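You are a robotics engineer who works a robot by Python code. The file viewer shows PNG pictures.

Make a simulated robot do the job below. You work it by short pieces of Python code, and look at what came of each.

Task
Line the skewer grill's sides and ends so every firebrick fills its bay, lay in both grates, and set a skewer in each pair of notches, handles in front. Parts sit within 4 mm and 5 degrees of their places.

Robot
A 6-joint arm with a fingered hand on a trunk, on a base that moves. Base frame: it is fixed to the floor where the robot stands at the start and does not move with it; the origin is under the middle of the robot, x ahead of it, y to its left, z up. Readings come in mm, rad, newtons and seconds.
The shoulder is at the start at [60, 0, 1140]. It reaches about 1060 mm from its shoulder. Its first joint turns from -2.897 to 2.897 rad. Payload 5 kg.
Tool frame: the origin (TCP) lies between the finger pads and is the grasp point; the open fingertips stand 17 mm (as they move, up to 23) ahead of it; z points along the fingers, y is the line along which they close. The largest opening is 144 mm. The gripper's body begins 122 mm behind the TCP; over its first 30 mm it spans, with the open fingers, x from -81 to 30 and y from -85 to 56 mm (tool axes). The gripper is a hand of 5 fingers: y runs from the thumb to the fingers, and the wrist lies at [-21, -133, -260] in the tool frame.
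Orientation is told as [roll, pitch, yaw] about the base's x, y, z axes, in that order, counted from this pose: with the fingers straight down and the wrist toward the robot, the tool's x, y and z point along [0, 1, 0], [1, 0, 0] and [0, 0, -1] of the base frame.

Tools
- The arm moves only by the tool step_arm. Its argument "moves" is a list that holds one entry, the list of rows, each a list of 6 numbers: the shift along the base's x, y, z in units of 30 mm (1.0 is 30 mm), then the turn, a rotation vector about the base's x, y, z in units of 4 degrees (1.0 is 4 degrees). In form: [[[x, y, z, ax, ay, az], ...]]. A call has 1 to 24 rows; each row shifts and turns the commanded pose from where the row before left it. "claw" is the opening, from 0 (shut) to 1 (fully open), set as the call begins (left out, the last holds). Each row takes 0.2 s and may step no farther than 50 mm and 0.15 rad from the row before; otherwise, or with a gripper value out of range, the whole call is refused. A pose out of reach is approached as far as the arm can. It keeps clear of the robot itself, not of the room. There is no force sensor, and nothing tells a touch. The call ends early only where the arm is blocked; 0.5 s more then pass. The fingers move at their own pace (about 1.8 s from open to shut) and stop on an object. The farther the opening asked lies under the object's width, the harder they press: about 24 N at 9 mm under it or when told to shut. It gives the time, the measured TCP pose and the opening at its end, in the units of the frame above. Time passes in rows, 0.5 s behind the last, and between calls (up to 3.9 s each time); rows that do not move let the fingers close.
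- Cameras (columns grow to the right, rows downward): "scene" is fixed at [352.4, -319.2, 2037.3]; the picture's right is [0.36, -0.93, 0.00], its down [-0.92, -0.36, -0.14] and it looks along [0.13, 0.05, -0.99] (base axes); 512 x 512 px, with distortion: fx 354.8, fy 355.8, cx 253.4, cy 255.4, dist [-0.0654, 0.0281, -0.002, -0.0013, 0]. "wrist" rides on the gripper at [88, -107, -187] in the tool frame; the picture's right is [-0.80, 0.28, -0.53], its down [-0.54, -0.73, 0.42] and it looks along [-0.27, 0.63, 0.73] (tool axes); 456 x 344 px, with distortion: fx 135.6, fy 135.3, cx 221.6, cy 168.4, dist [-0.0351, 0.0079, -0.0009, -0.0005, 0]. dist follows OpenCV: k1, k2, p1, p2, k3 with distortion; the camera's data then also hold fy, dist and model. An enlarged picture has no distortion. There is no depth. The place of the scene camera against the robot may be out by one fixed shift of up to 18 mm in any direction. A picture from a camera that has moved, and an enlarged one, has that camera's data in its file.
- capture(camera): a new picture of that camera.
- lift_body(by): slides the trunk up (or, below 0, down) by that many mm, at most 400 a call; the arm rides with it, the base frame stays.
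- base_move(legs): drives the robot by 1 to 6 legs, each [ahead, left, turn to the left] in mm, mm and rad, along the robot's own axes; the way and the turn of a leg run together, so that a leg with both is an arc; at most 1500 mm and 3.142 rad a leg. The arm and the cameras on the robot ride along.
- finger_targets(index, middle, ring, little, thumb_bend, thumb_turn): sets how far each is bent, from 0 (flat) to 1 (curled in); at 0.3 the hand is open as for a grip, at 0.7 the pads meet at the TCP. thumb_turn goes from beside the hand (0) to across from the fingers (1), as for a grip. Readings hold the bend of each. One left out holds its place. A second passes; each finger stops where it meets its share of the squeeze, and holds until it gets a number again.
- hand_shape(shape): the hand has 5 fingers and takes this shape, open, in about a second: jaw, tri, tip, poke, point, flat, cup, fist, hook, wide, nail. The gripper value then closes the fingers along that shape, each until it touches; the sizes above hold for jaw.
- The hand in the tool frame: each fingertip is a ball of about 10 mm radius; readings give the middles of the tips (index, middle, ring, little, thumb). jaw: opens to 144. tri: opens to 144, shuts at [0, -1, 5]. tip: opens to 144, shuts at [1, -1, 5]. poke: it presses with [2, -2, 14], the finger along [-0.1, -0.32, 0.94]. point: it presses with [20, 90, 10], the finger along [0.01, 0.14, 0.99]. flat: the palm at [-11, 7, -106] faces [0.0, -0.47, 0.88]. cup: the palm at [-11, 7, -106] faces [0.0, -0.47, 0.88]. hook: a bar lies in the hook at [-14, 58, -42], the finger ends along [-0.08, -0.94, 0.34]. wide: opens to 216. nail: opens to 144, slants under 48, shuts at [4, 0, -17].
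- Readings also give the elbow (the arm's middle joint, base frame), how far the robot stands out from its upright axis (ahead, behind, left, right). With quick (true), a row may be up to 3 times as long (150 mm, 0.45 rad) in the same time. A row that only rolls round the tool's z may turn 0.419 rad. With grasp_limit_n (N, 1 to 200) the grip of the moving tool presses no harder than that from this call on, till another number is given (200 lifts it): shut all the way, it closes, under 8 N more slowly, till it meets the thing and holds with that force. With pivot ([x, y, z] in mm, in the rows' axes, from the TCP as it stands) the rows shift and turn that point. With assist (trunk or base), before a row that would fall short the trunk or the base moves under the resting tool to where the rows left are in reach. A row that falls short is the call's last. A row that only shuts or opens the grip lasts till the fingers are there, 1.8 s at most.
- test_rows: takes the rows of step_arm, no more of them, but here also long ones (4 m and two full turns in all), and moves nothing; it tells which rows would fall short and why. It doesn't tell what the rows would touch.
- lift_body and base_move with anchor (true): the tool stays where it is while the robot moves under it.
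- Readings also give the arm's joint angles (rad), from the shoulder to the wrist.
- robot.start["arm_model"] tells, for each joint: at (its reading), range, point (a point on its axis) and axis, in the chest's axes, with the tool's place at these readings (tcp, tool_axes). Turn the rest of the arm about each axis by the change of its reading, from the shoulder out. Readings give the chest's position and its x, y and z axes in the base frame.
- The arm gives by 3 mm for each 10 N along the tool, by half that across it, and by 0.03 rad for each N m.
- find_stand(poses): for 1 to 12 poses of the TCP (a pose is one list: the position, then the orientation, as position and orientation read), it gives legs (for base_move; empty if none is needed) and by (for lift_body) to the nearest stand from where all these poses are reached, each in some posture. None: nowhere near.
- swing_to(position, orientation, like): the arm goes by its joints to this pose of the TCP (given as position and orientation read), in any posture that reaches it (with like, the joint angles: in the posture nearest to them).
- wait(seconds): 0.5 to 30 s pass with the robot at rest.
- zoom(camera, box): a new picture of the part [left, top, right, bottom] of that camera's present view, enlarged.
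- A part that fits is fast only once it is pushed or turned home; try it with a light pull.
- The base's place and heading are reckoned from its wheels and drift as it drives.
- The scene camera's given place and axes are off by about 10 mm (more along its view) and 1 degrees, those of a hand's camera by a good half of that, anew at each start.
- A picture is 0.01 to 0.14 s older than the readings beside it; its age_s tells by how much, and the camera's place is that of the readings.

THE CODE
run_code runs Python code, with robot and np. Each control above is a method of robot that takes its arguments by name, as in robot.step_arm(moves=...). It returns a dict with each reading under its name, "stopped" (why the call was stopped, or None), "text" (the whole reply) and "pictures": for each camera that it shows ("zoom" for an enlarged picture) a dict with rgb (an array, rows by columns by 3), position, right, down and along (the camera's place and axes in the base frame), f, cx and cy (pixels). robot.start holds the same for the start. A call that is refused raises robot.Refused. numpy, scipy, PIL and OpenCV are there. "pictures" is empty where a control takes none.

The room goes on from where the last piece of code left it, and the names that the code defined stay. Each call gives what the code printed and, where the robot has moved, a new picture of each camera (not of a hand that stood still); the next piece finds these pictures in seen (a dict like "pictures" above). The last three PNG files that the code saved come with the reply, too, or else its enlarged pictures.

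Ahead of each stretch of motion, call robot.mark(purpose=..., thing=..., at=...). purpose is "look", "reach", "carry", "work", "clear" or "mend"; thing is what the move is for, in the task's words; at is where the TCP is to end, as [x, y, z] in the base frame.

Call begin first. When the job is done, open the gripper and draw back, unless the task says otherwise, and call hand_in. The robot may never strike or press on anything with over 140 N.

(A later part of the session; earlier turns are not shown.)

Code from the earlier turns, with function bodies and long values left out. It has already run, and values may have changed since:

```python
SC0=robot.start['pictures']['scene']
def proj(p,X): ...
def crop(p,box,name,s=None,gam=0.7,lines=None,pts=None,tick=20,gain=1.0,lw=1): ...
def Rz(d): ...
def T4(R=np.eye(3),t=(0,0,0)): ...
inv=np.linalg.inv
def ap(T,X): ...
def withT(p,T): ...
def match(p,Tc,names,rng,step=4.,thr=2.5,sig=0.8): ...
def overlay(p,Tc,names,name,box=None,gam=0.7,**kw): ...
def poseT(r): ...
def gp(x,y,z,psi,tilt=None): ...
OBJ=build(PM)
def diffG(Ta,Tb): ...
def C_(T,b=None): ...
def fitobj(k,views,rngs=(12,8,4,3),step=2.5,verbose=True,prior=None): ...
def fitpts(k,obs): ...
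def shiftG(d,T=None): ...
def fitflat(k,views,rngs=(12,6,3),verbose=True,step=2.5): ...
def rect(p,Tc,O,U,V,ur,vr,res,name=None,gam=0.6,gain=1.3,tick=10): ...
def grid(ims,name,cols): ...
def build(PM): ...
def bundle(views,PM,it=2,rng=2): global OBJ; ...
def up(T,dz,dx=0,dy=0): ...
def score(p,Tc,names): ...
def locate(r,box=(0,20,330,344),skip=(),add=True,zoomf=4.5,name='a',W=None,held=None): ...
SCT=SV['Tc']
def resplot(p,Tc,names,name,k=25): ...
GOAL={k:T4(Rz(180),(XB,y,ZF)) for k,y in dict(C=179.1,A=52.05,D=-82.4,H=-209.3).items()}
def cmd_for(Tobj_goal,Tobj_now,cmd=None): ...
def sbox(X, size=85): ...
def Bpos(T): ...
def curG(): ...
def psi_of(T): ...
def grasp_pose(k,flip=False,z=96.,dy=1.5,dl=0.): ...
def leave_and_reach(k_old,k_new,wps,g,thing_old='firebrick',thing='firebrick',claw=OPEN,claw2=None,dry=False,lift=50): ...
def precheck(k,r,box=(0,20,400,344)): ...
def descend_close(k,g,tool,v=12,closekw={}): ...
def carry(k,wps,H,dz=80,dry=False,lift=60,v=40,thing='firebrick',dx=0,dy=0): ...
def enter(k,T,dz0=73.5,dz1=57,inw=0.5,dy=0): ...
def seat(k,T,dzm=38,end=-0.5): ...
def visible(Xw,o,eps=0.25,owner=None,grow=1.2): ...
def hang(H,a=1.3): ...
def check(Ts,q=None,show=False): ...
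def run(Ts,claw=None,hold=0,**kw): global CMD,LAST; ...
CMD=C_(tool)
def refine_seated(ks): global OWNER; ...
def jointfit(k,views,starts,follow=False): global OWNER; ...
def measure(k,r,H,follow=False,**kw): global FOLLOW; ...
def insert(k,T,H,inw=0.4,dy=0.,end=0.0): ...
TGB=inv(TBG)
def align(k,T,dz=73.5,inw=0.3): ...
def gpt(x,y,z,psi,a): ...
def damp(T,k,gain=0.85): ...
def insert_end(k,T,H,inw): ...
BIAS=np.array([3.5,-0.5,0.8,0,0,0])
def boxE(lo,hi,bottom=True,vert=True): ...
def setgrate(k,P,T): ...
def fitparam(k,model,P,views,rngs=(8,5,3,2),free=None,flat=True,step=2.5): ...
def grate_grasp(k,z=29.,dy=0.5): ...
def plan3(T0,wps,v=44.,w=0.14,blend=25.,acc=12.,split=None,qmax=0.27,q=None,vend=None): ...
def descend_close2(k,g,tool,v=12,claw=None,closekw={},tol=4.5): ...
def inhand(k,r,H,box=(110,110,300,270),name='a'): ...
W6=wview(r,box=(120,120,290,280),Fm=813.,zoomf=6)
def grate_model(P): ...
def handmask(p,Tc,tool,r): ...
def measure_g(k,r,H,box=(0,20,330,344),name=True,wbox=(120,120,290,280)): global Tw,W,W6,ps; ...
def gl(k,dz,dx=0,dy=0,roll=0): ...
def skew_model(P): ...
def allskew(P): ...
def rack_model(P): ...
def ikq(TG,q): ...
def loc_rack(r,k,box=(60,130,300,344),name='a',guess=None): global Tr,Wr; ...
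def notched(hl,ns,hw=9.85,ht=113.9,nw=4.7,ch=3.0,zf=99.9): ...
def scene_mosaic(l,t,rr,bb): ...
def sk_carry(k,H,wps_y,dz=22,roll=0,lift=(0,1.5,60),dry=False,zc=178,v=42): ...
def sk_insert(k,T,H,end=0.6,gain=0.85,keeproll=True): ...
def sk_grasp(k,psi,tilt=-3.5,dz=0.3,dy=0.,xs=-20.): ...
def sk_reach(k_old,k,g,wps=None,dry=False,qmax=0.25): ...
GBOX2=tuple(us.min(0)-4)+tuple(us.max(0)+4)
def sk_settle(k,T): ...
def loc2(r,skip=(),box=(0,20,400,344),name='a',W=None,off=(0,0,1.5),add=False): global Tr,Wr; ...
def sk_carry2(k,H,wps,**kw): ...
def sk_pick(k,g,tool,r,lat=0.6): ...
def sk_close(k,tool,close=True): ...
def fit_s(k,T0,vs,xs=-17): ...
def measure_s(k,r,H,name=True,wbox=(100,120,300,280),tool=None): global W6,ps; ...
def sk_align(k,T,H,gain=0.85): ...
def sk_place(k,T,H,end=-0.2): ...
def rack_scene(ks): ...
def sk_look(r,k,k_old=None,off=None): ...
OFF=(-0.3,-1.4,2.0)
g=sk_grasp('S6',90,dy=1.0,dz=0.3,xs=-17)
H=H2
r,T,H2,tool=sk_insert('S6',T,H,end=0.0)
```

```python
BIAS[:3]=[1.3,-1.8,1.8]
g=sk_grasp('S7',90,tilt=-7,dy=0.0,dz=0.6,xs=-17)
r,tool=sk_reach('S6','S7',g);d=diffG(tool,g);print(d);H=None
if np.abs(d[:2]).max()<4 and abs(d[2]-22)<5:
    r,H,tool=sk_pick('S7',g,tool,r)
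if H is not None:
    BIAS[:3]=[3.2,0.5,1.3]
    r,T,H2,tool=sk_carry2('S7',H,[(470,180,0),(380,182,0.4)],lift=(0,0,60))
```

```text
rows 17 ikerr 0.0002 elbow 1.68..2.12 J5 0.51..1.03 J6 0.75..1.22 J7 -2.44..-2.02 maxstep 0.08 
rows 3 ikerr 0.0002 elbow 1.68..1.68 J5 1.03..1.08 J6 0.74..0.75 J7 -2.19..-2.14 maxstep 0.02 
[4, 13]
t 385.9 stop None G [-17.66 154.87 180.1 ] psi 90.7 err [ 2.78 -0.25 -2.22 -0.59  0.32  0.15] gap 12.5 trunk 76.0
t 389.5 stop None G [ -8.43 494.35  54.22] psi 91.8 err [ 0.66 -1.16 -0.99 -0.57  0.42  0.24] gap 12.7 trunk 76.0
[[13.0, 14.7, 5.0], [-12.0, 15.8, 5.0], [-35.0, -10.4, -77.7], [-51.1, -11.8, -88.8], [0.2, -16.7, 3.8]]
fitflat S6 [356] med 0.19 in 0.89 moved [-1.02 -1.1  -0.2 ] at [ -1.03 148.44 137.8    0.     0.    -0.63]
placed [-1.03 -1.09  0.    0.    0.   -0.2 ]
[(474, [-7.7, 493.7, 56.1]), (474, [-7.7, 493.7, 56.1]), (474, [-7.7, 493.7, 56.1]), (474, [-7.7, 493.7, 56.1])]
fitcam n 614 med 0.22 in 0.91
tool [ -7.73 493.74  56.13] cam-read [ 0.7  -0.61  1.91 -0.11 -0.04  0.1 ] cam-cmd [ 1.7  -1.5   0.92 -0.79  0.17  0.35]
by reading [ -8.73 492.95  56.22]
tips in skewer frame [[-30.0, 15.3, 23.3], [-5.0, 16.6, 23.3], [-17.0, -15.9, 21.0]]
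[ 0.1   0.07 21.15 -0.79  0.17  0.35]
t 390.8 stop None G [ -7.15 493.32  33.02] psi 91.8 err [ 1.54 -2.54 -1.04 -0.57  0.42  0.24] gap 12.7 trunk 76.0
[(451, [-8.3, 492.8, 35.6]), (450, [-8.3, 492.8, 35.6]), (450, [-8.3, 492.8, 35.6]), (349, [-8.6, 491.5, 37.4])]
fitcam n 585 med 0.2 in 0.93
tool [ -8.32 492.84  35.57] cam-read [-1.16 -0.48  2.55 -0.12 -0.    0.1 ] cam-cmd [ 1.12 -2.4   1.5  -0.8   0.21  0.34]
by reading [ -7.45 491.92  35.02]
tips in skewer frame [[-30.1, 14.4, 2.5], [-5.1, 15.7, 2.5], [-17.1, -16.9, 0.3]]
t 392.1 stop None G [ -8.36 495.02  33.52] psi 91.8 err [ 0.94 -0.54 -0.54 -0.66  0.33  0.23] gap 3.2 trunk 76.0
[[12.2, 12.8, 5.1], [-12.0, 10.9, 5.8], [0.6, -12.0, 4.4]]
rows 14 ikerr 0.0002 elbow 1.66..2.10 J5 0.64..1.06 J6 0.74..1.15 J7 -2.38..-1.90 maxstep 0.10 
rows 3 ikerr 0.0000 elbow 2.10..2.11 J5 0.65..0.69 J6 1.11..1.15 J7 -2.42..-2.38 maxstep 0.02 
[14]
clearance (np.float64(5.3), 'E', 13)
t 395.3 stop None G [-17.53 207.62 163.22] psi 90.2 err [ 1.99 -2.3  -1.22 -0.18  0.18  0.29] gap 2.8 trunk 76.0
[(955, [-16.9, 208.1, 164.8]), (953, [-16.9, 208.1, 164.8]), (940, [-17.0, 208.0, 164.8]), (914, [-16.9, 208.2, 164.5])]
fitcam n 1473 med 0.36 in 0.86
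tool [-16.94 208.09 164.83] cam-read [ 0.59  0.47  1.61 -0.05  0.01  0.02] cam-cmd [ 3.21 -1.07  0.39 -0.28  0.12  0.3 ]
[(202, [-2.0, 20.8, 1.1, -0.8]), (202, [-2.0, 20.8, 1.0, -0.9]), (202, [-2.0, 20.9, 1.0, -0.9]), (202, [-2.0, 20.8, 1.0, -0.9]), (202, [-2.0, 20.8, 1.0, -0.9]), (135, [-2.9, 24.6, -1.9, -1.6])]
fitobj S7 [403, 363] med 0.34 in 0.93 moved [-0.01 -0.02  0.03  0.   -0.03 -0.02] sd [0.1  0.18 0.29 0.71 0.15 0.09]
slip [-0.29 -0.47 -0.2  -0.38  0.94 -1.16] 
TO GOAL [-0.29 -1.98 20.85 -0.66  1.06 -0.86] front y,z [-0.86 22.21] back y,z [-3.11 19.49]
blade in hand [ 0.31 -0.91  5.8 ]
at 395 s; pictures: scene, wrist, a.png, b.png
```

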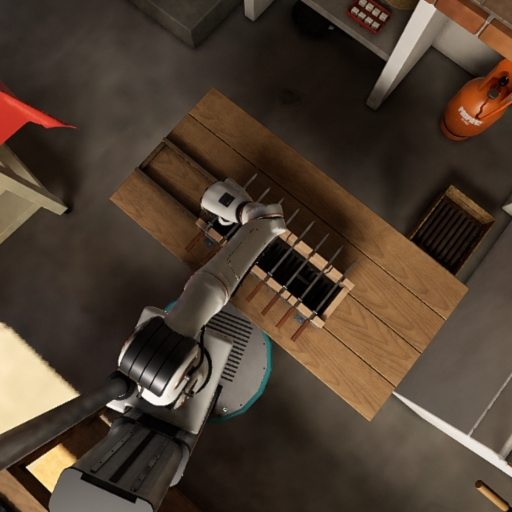

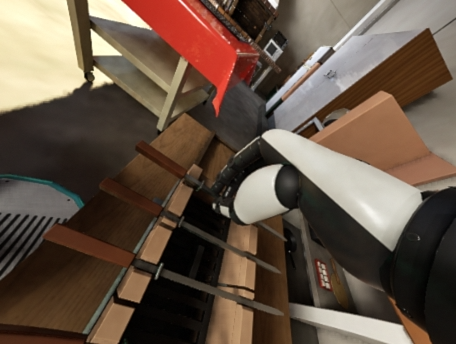

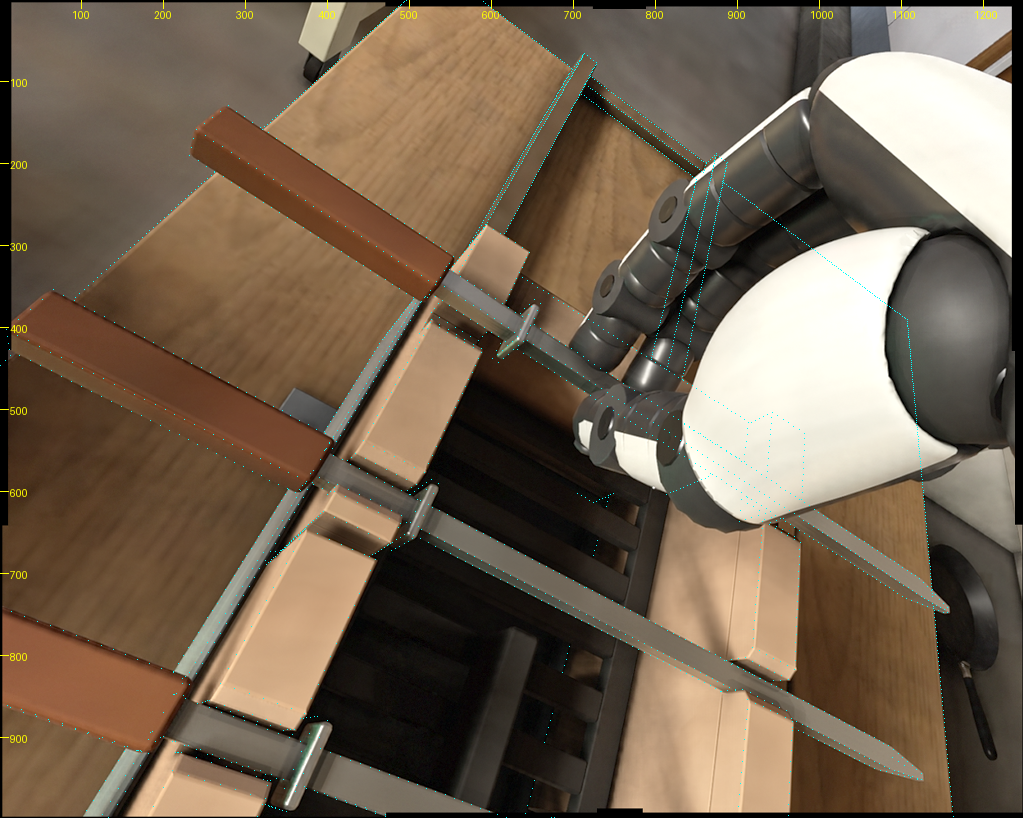

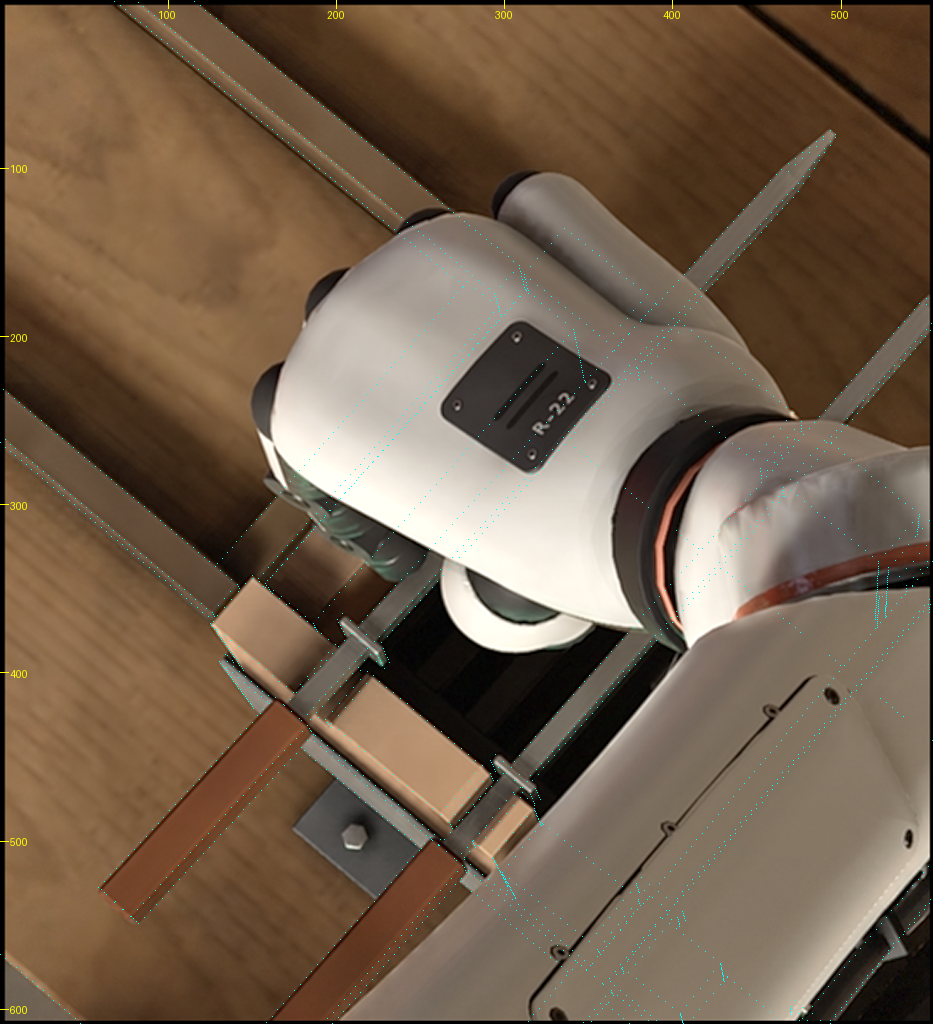

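```python
H=H2
r,T,H2,tool=sk_insert('S7',T,H,end=0.6,gain=0.7)
```

```text
rows 6 ikerr 0.0002 elbow 2.08..2.12 J5 0.64..0.70 J6 1.10..1.15 J7 -2.44..-2.37 maxstep 0.02 
t 396.9 stop None G [-17.25 209.21 143.62] psi 90.9 err [ 2.34 -1.89 -0.2  -0.17  0.56  0.09] gap 2.7 trunk 76.0
[(899, [-17.4, 210.1, 144.8]), (897, [-17.4, 210.1, 144.7]), (850, [-17.4, 210.2, 144.4]), (616, [-17.5, 210.9, 144.8])]
fitcam n 1429 med 0.37 in 0.87
tool [-17.46 210.07 144.76] cam-read [-0.21  0.86  1.14 -0.2   0.01 -0.1 ] cam-cmd [ 2.61 -0.18  0.94 -0.54  0.48 -0.01]
[(197, [0.2, 1.0, 0.4, -0.3]), (197, [0.2, 1.0, 0.4, -0.3]), (197, [0.2, 1.0, 0.4, -0.3]), (197, [0.2, 1.0, 0.4, -0.3]), (197, [0.2, 1.0, 0.4, -0.3]), (134, [1.4, -3.8, 2.9, 0.3])]
fitobj S7 [372, 380] med 0.31 in 0.89 moved [ 0.02 -0.   -0.    0.03  0.    0.  ] sd [0.12 0.18 0.29 0.58 0.13 0.08]
slip [ 0.23  0.08 -0.01  0.19  0.02  0.  ] 
TO GOAL [-0.49  0.21  0.97 -0.73  0.39 -0.3 ] front y,z [0.6  1.47] back y,z [-0.18  0.47]
at 397 s; pictures: scene, wrist, a.png, b.png
```

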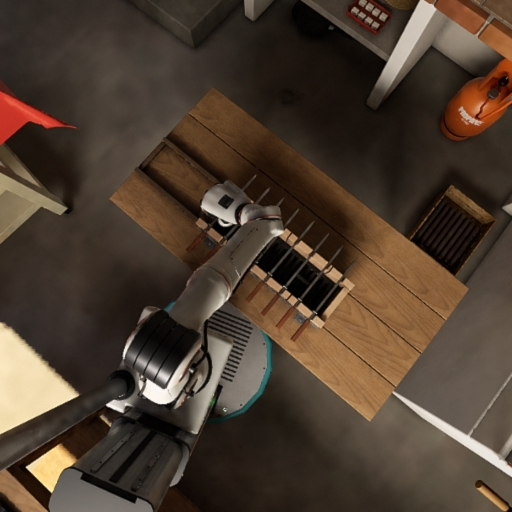

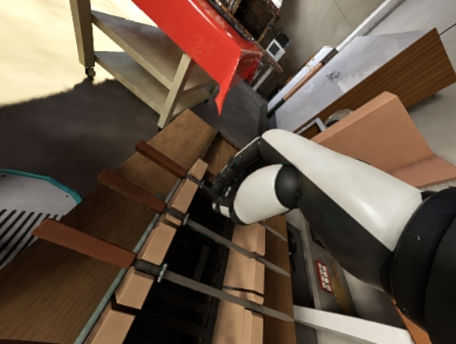

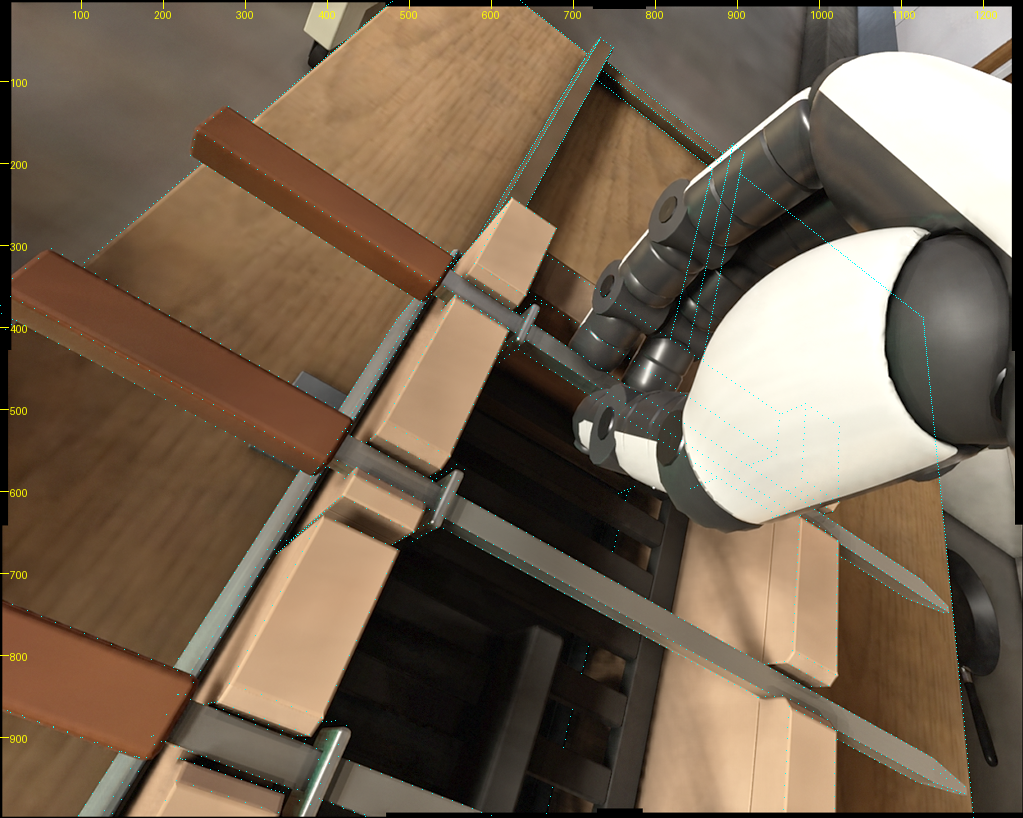

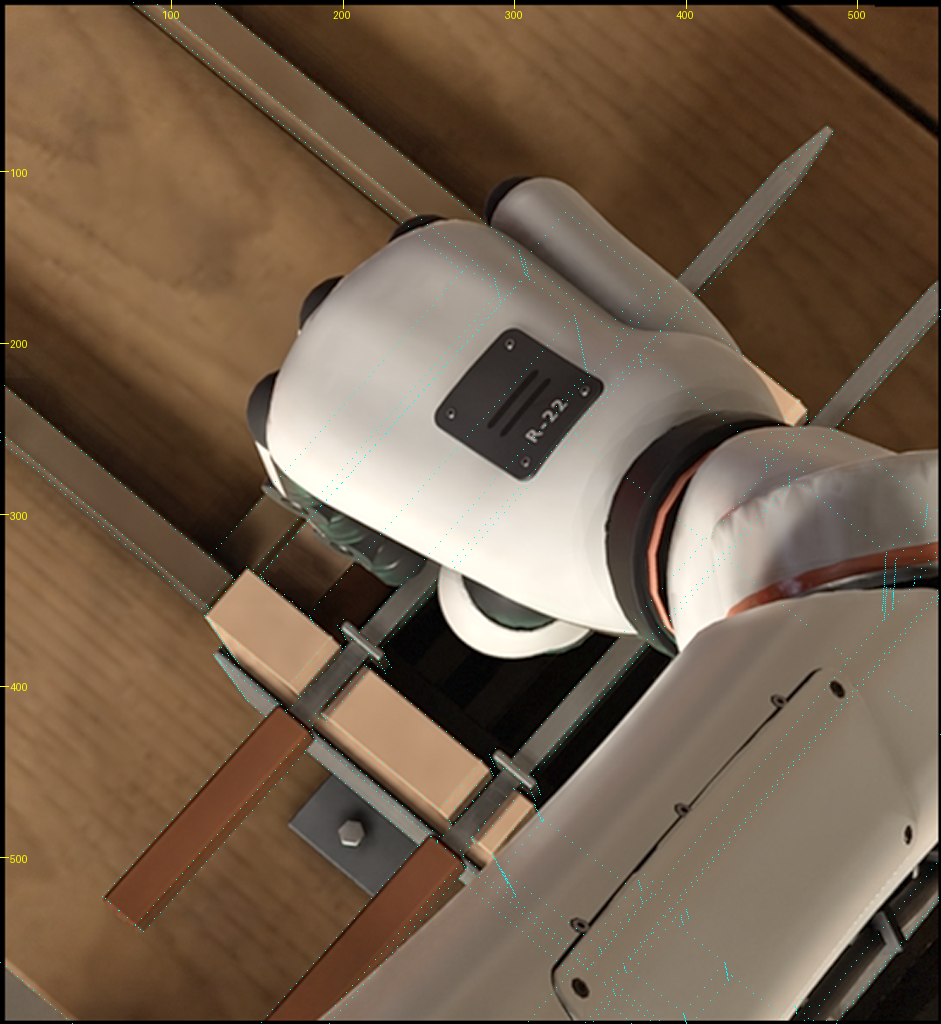

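```python
fin=gp(-20,530,250,90)
pcs=plan3(CMD,[shiftG((0,0,50)),C_(gp(-18,330,235,90,(-4,0,0))),C_(fin)],split=1,blend=20,v=40);qe,em=check(sum(pcs,[]));print(list(map(len,pcs)))
if em<2e-3:
    robot.mark(purpose='clear',thing='skewer',at=Bpos(fin))
    r=run([shiftG((0,0,0.5)),shiftG((0,0,2))]+pcs[0],claw=0.08);OBJ['S7']['T']=GOAL['S7'].copy()
    r=run(pcs[1],claw=1.0)
    MG=scene_mosaic(*GBOX2[:2],*GBOX2[2:]);
    us=proj(withT(SC0,SCT),[[x,y,140] for x in(-180,170) for y in(-265,265)]);MF=scene_mosaic(*(us.min(0)-4),*(us.max(0)+4))
    for k in list('CADHEGFBIJ')+['GL','GR']+['S%d'%i for i in range(8)]:
        fitflat(k,[(MF,SCT)],rngs=(5,3,2),verbose=False);m=match(MF,SCT,[k],2.,step=2.5);print(k,diffG(OBJ[k]['T'],GOAL[k])[[0,1,5]],'n',len(m['off']),'med',np.median(np.abs(m['off'])).round(2))
    crop(MF,(0,0,MF['rgb'].shape[1],MF['rgb'].shape[0]),'a',tick=0,gam=0.75)
    overlay(MF,SCT,list(OBJ),'b',gam=0.75)
```

```text
rows 15 ikerr 0.0002 elbow 1.46..2.11 J5 0.37..0.68 J6 0.97..1.17 J7 -2.42..-1.42 maxstep 0.12 
[4, 11]
t 399.4 stop None G [-16.19 215.56 189.12] psi 90.9 err [ 3.86 -0.84 -1.2  -0.15  0.51  0.12] gap 11.0 trunk 76.0
t 402.3 stop None G [-20.86 528.74 246.55] psi 90.0 err [ 1.97 -1.48 -2.15 -0.37  0.26 -0.03] gap 138.2 trunk 76.0
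C [-0.49 -0.95  0.14] n 231 med 0.28
A [-0.03  0.15  0.01] n 221 med 0.25
D [ 0.54  0.24 -0.05] n 302 med 0.36
H [-1.22  0.38  0.2 ] n 171 med 0.26
E [0.46 0.12 0.27] n 204 med 0.27
G [-0.02 -0.62  1.6 ] n 145 med 0.36
F [-0.13 -0.3   0.49] n 285 med 0.2
B [-0.11 -0.76 -0.44] n 244 med 0.25
I [ 1.37  0.05 -0.19] n 157 med 0.08
J [0.02 0.29 0.01] n 142 med 0.14
GL [-0.42 -0.05 -0.9 ] n 778 med 0.44
GR [-0.96  0.3   0.83] n 852 med 0.48
S0 [-0.99  0.89  0.08] n 361 med 0.34
S1 [-0.25  0.34  0.32] n 427 med 0.33
S2 [-0.27 -0.89  0.07] n 446 med 0.3
S3 [ 0.98 -0.07 -0.18] n 482 med 0.35
S4 [ 0.07 -0.4   0.56] n 386 med 0.38
S5 [-1.32  0.29  0.13] n 376 med 0.51
S6 [-0.77 -1.   -0.21] n 354 med 0.18
S7 [-0.53  0.28  0.56] n 367 med 0.23
at 402 s; pictures: scene, wrist, a.png, b.png
```

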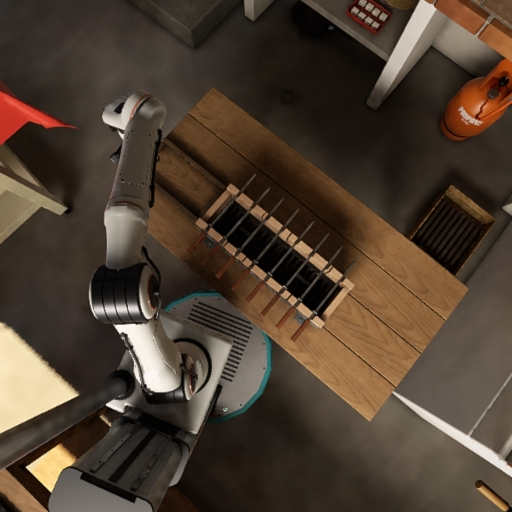

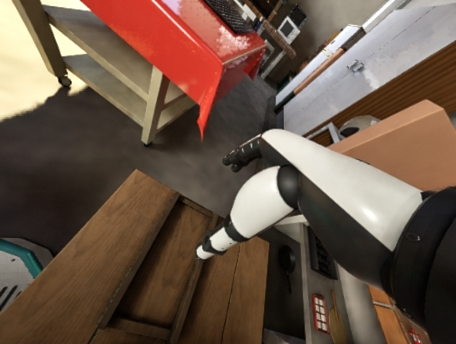

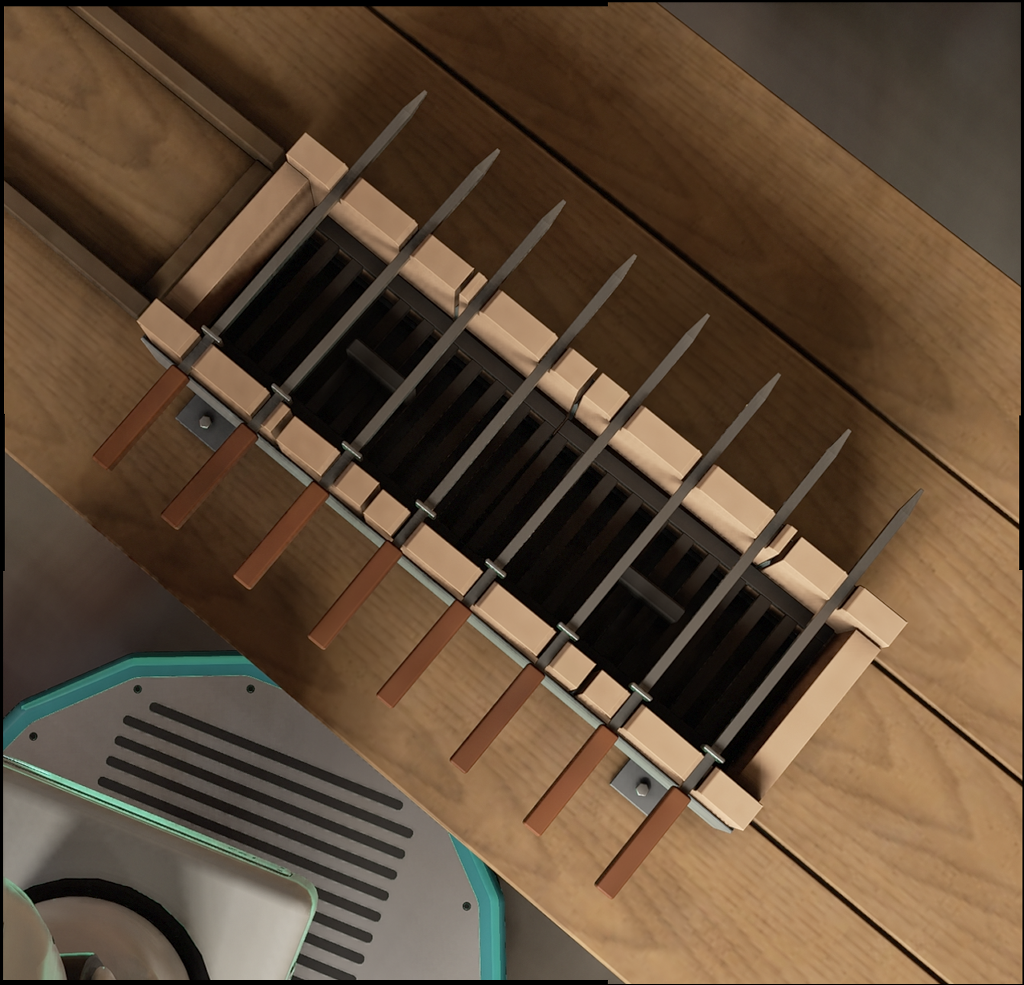

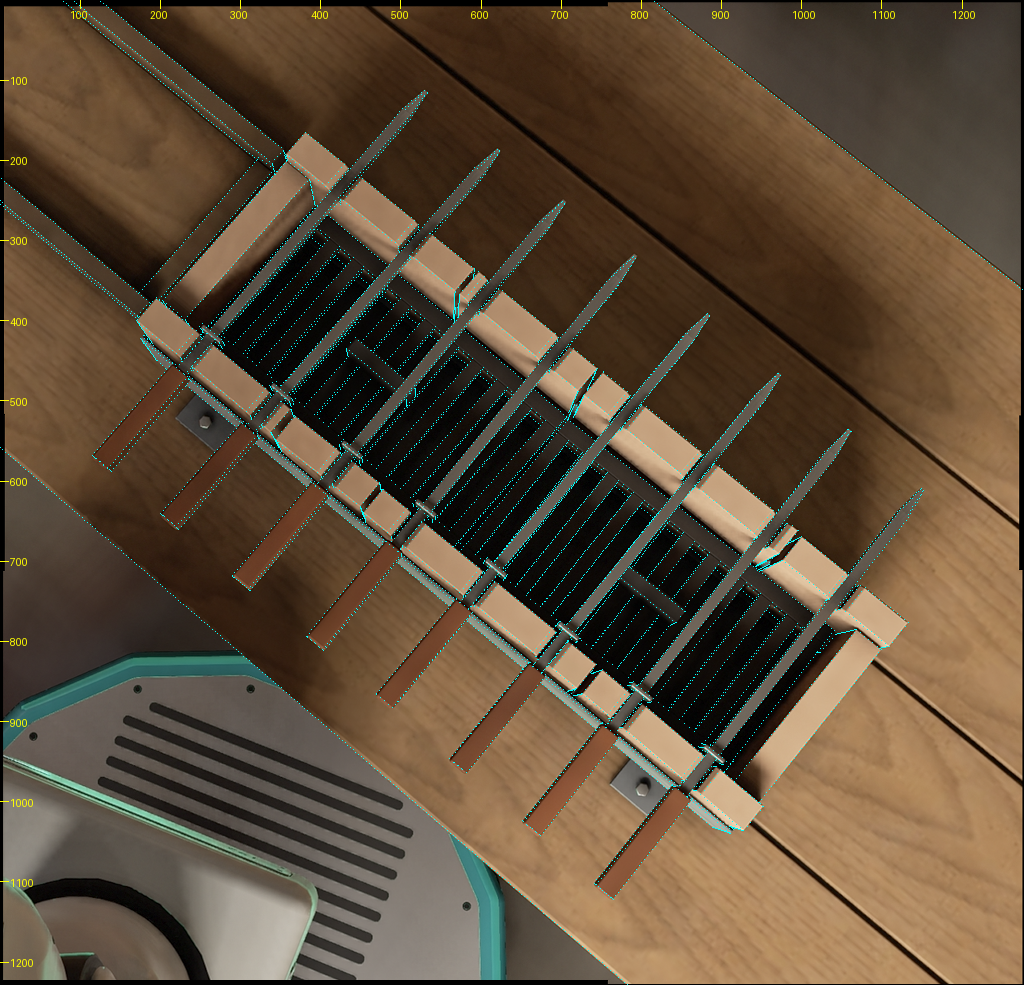

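```python
T0=OBJ['GL']['T'].copy()
for dz in(0,3,-3):
    OBJ['GL']['T']=up(T0,dz);fitobj('GL',[(W6,Tr),(Wr,Tr),(MF,SCT)],rngs=(5,3,2),verbose=False);print(diffG(OBJ['GL']['T'],GOAL['GL']),round(score(W6,Tr,['GL'])),round(score(MF,SCT,['GL'])))
OBJ['GL']['T']=T0
overlay(W6,Tr,['GL'],'a',gain=4,gam=0.6,box=(450,450,1100,990))
rect(MF,SCT,(0,0,82),(0,-1,0),(1,0,0),(-260,260),(-95,110),0.5,name='b',gam=0.55,gain=2.0,tick=20)
```

```text
[-0.53 -0.25 -0.28  0.63 -0.57 -0.7 ] 54 256
[-0.49 -0.24 -0.24  0.67 -0.62 -0.72] 53 264
[-0.54 -0.25 -0.28  0.62 -0.57 -0.7 ] 54 255
at 402 s; pictures: a.png, b.png
```

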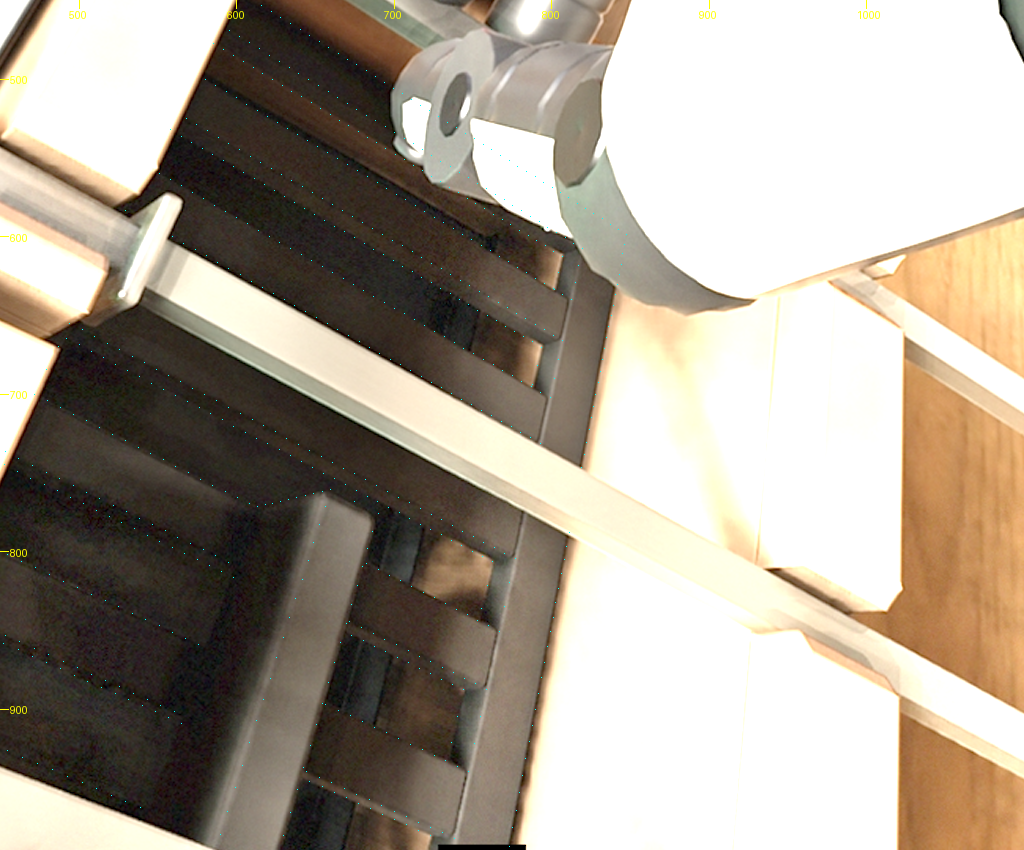

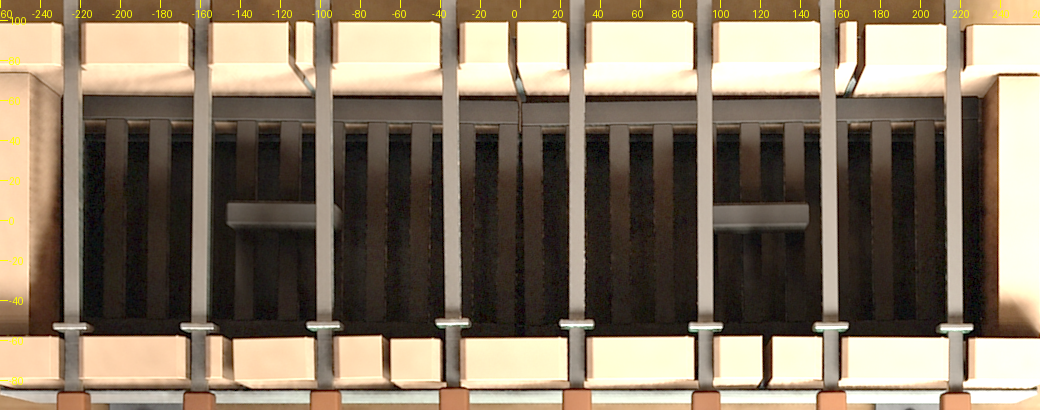

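Request:
hand_in()

```text
Handed in.
```

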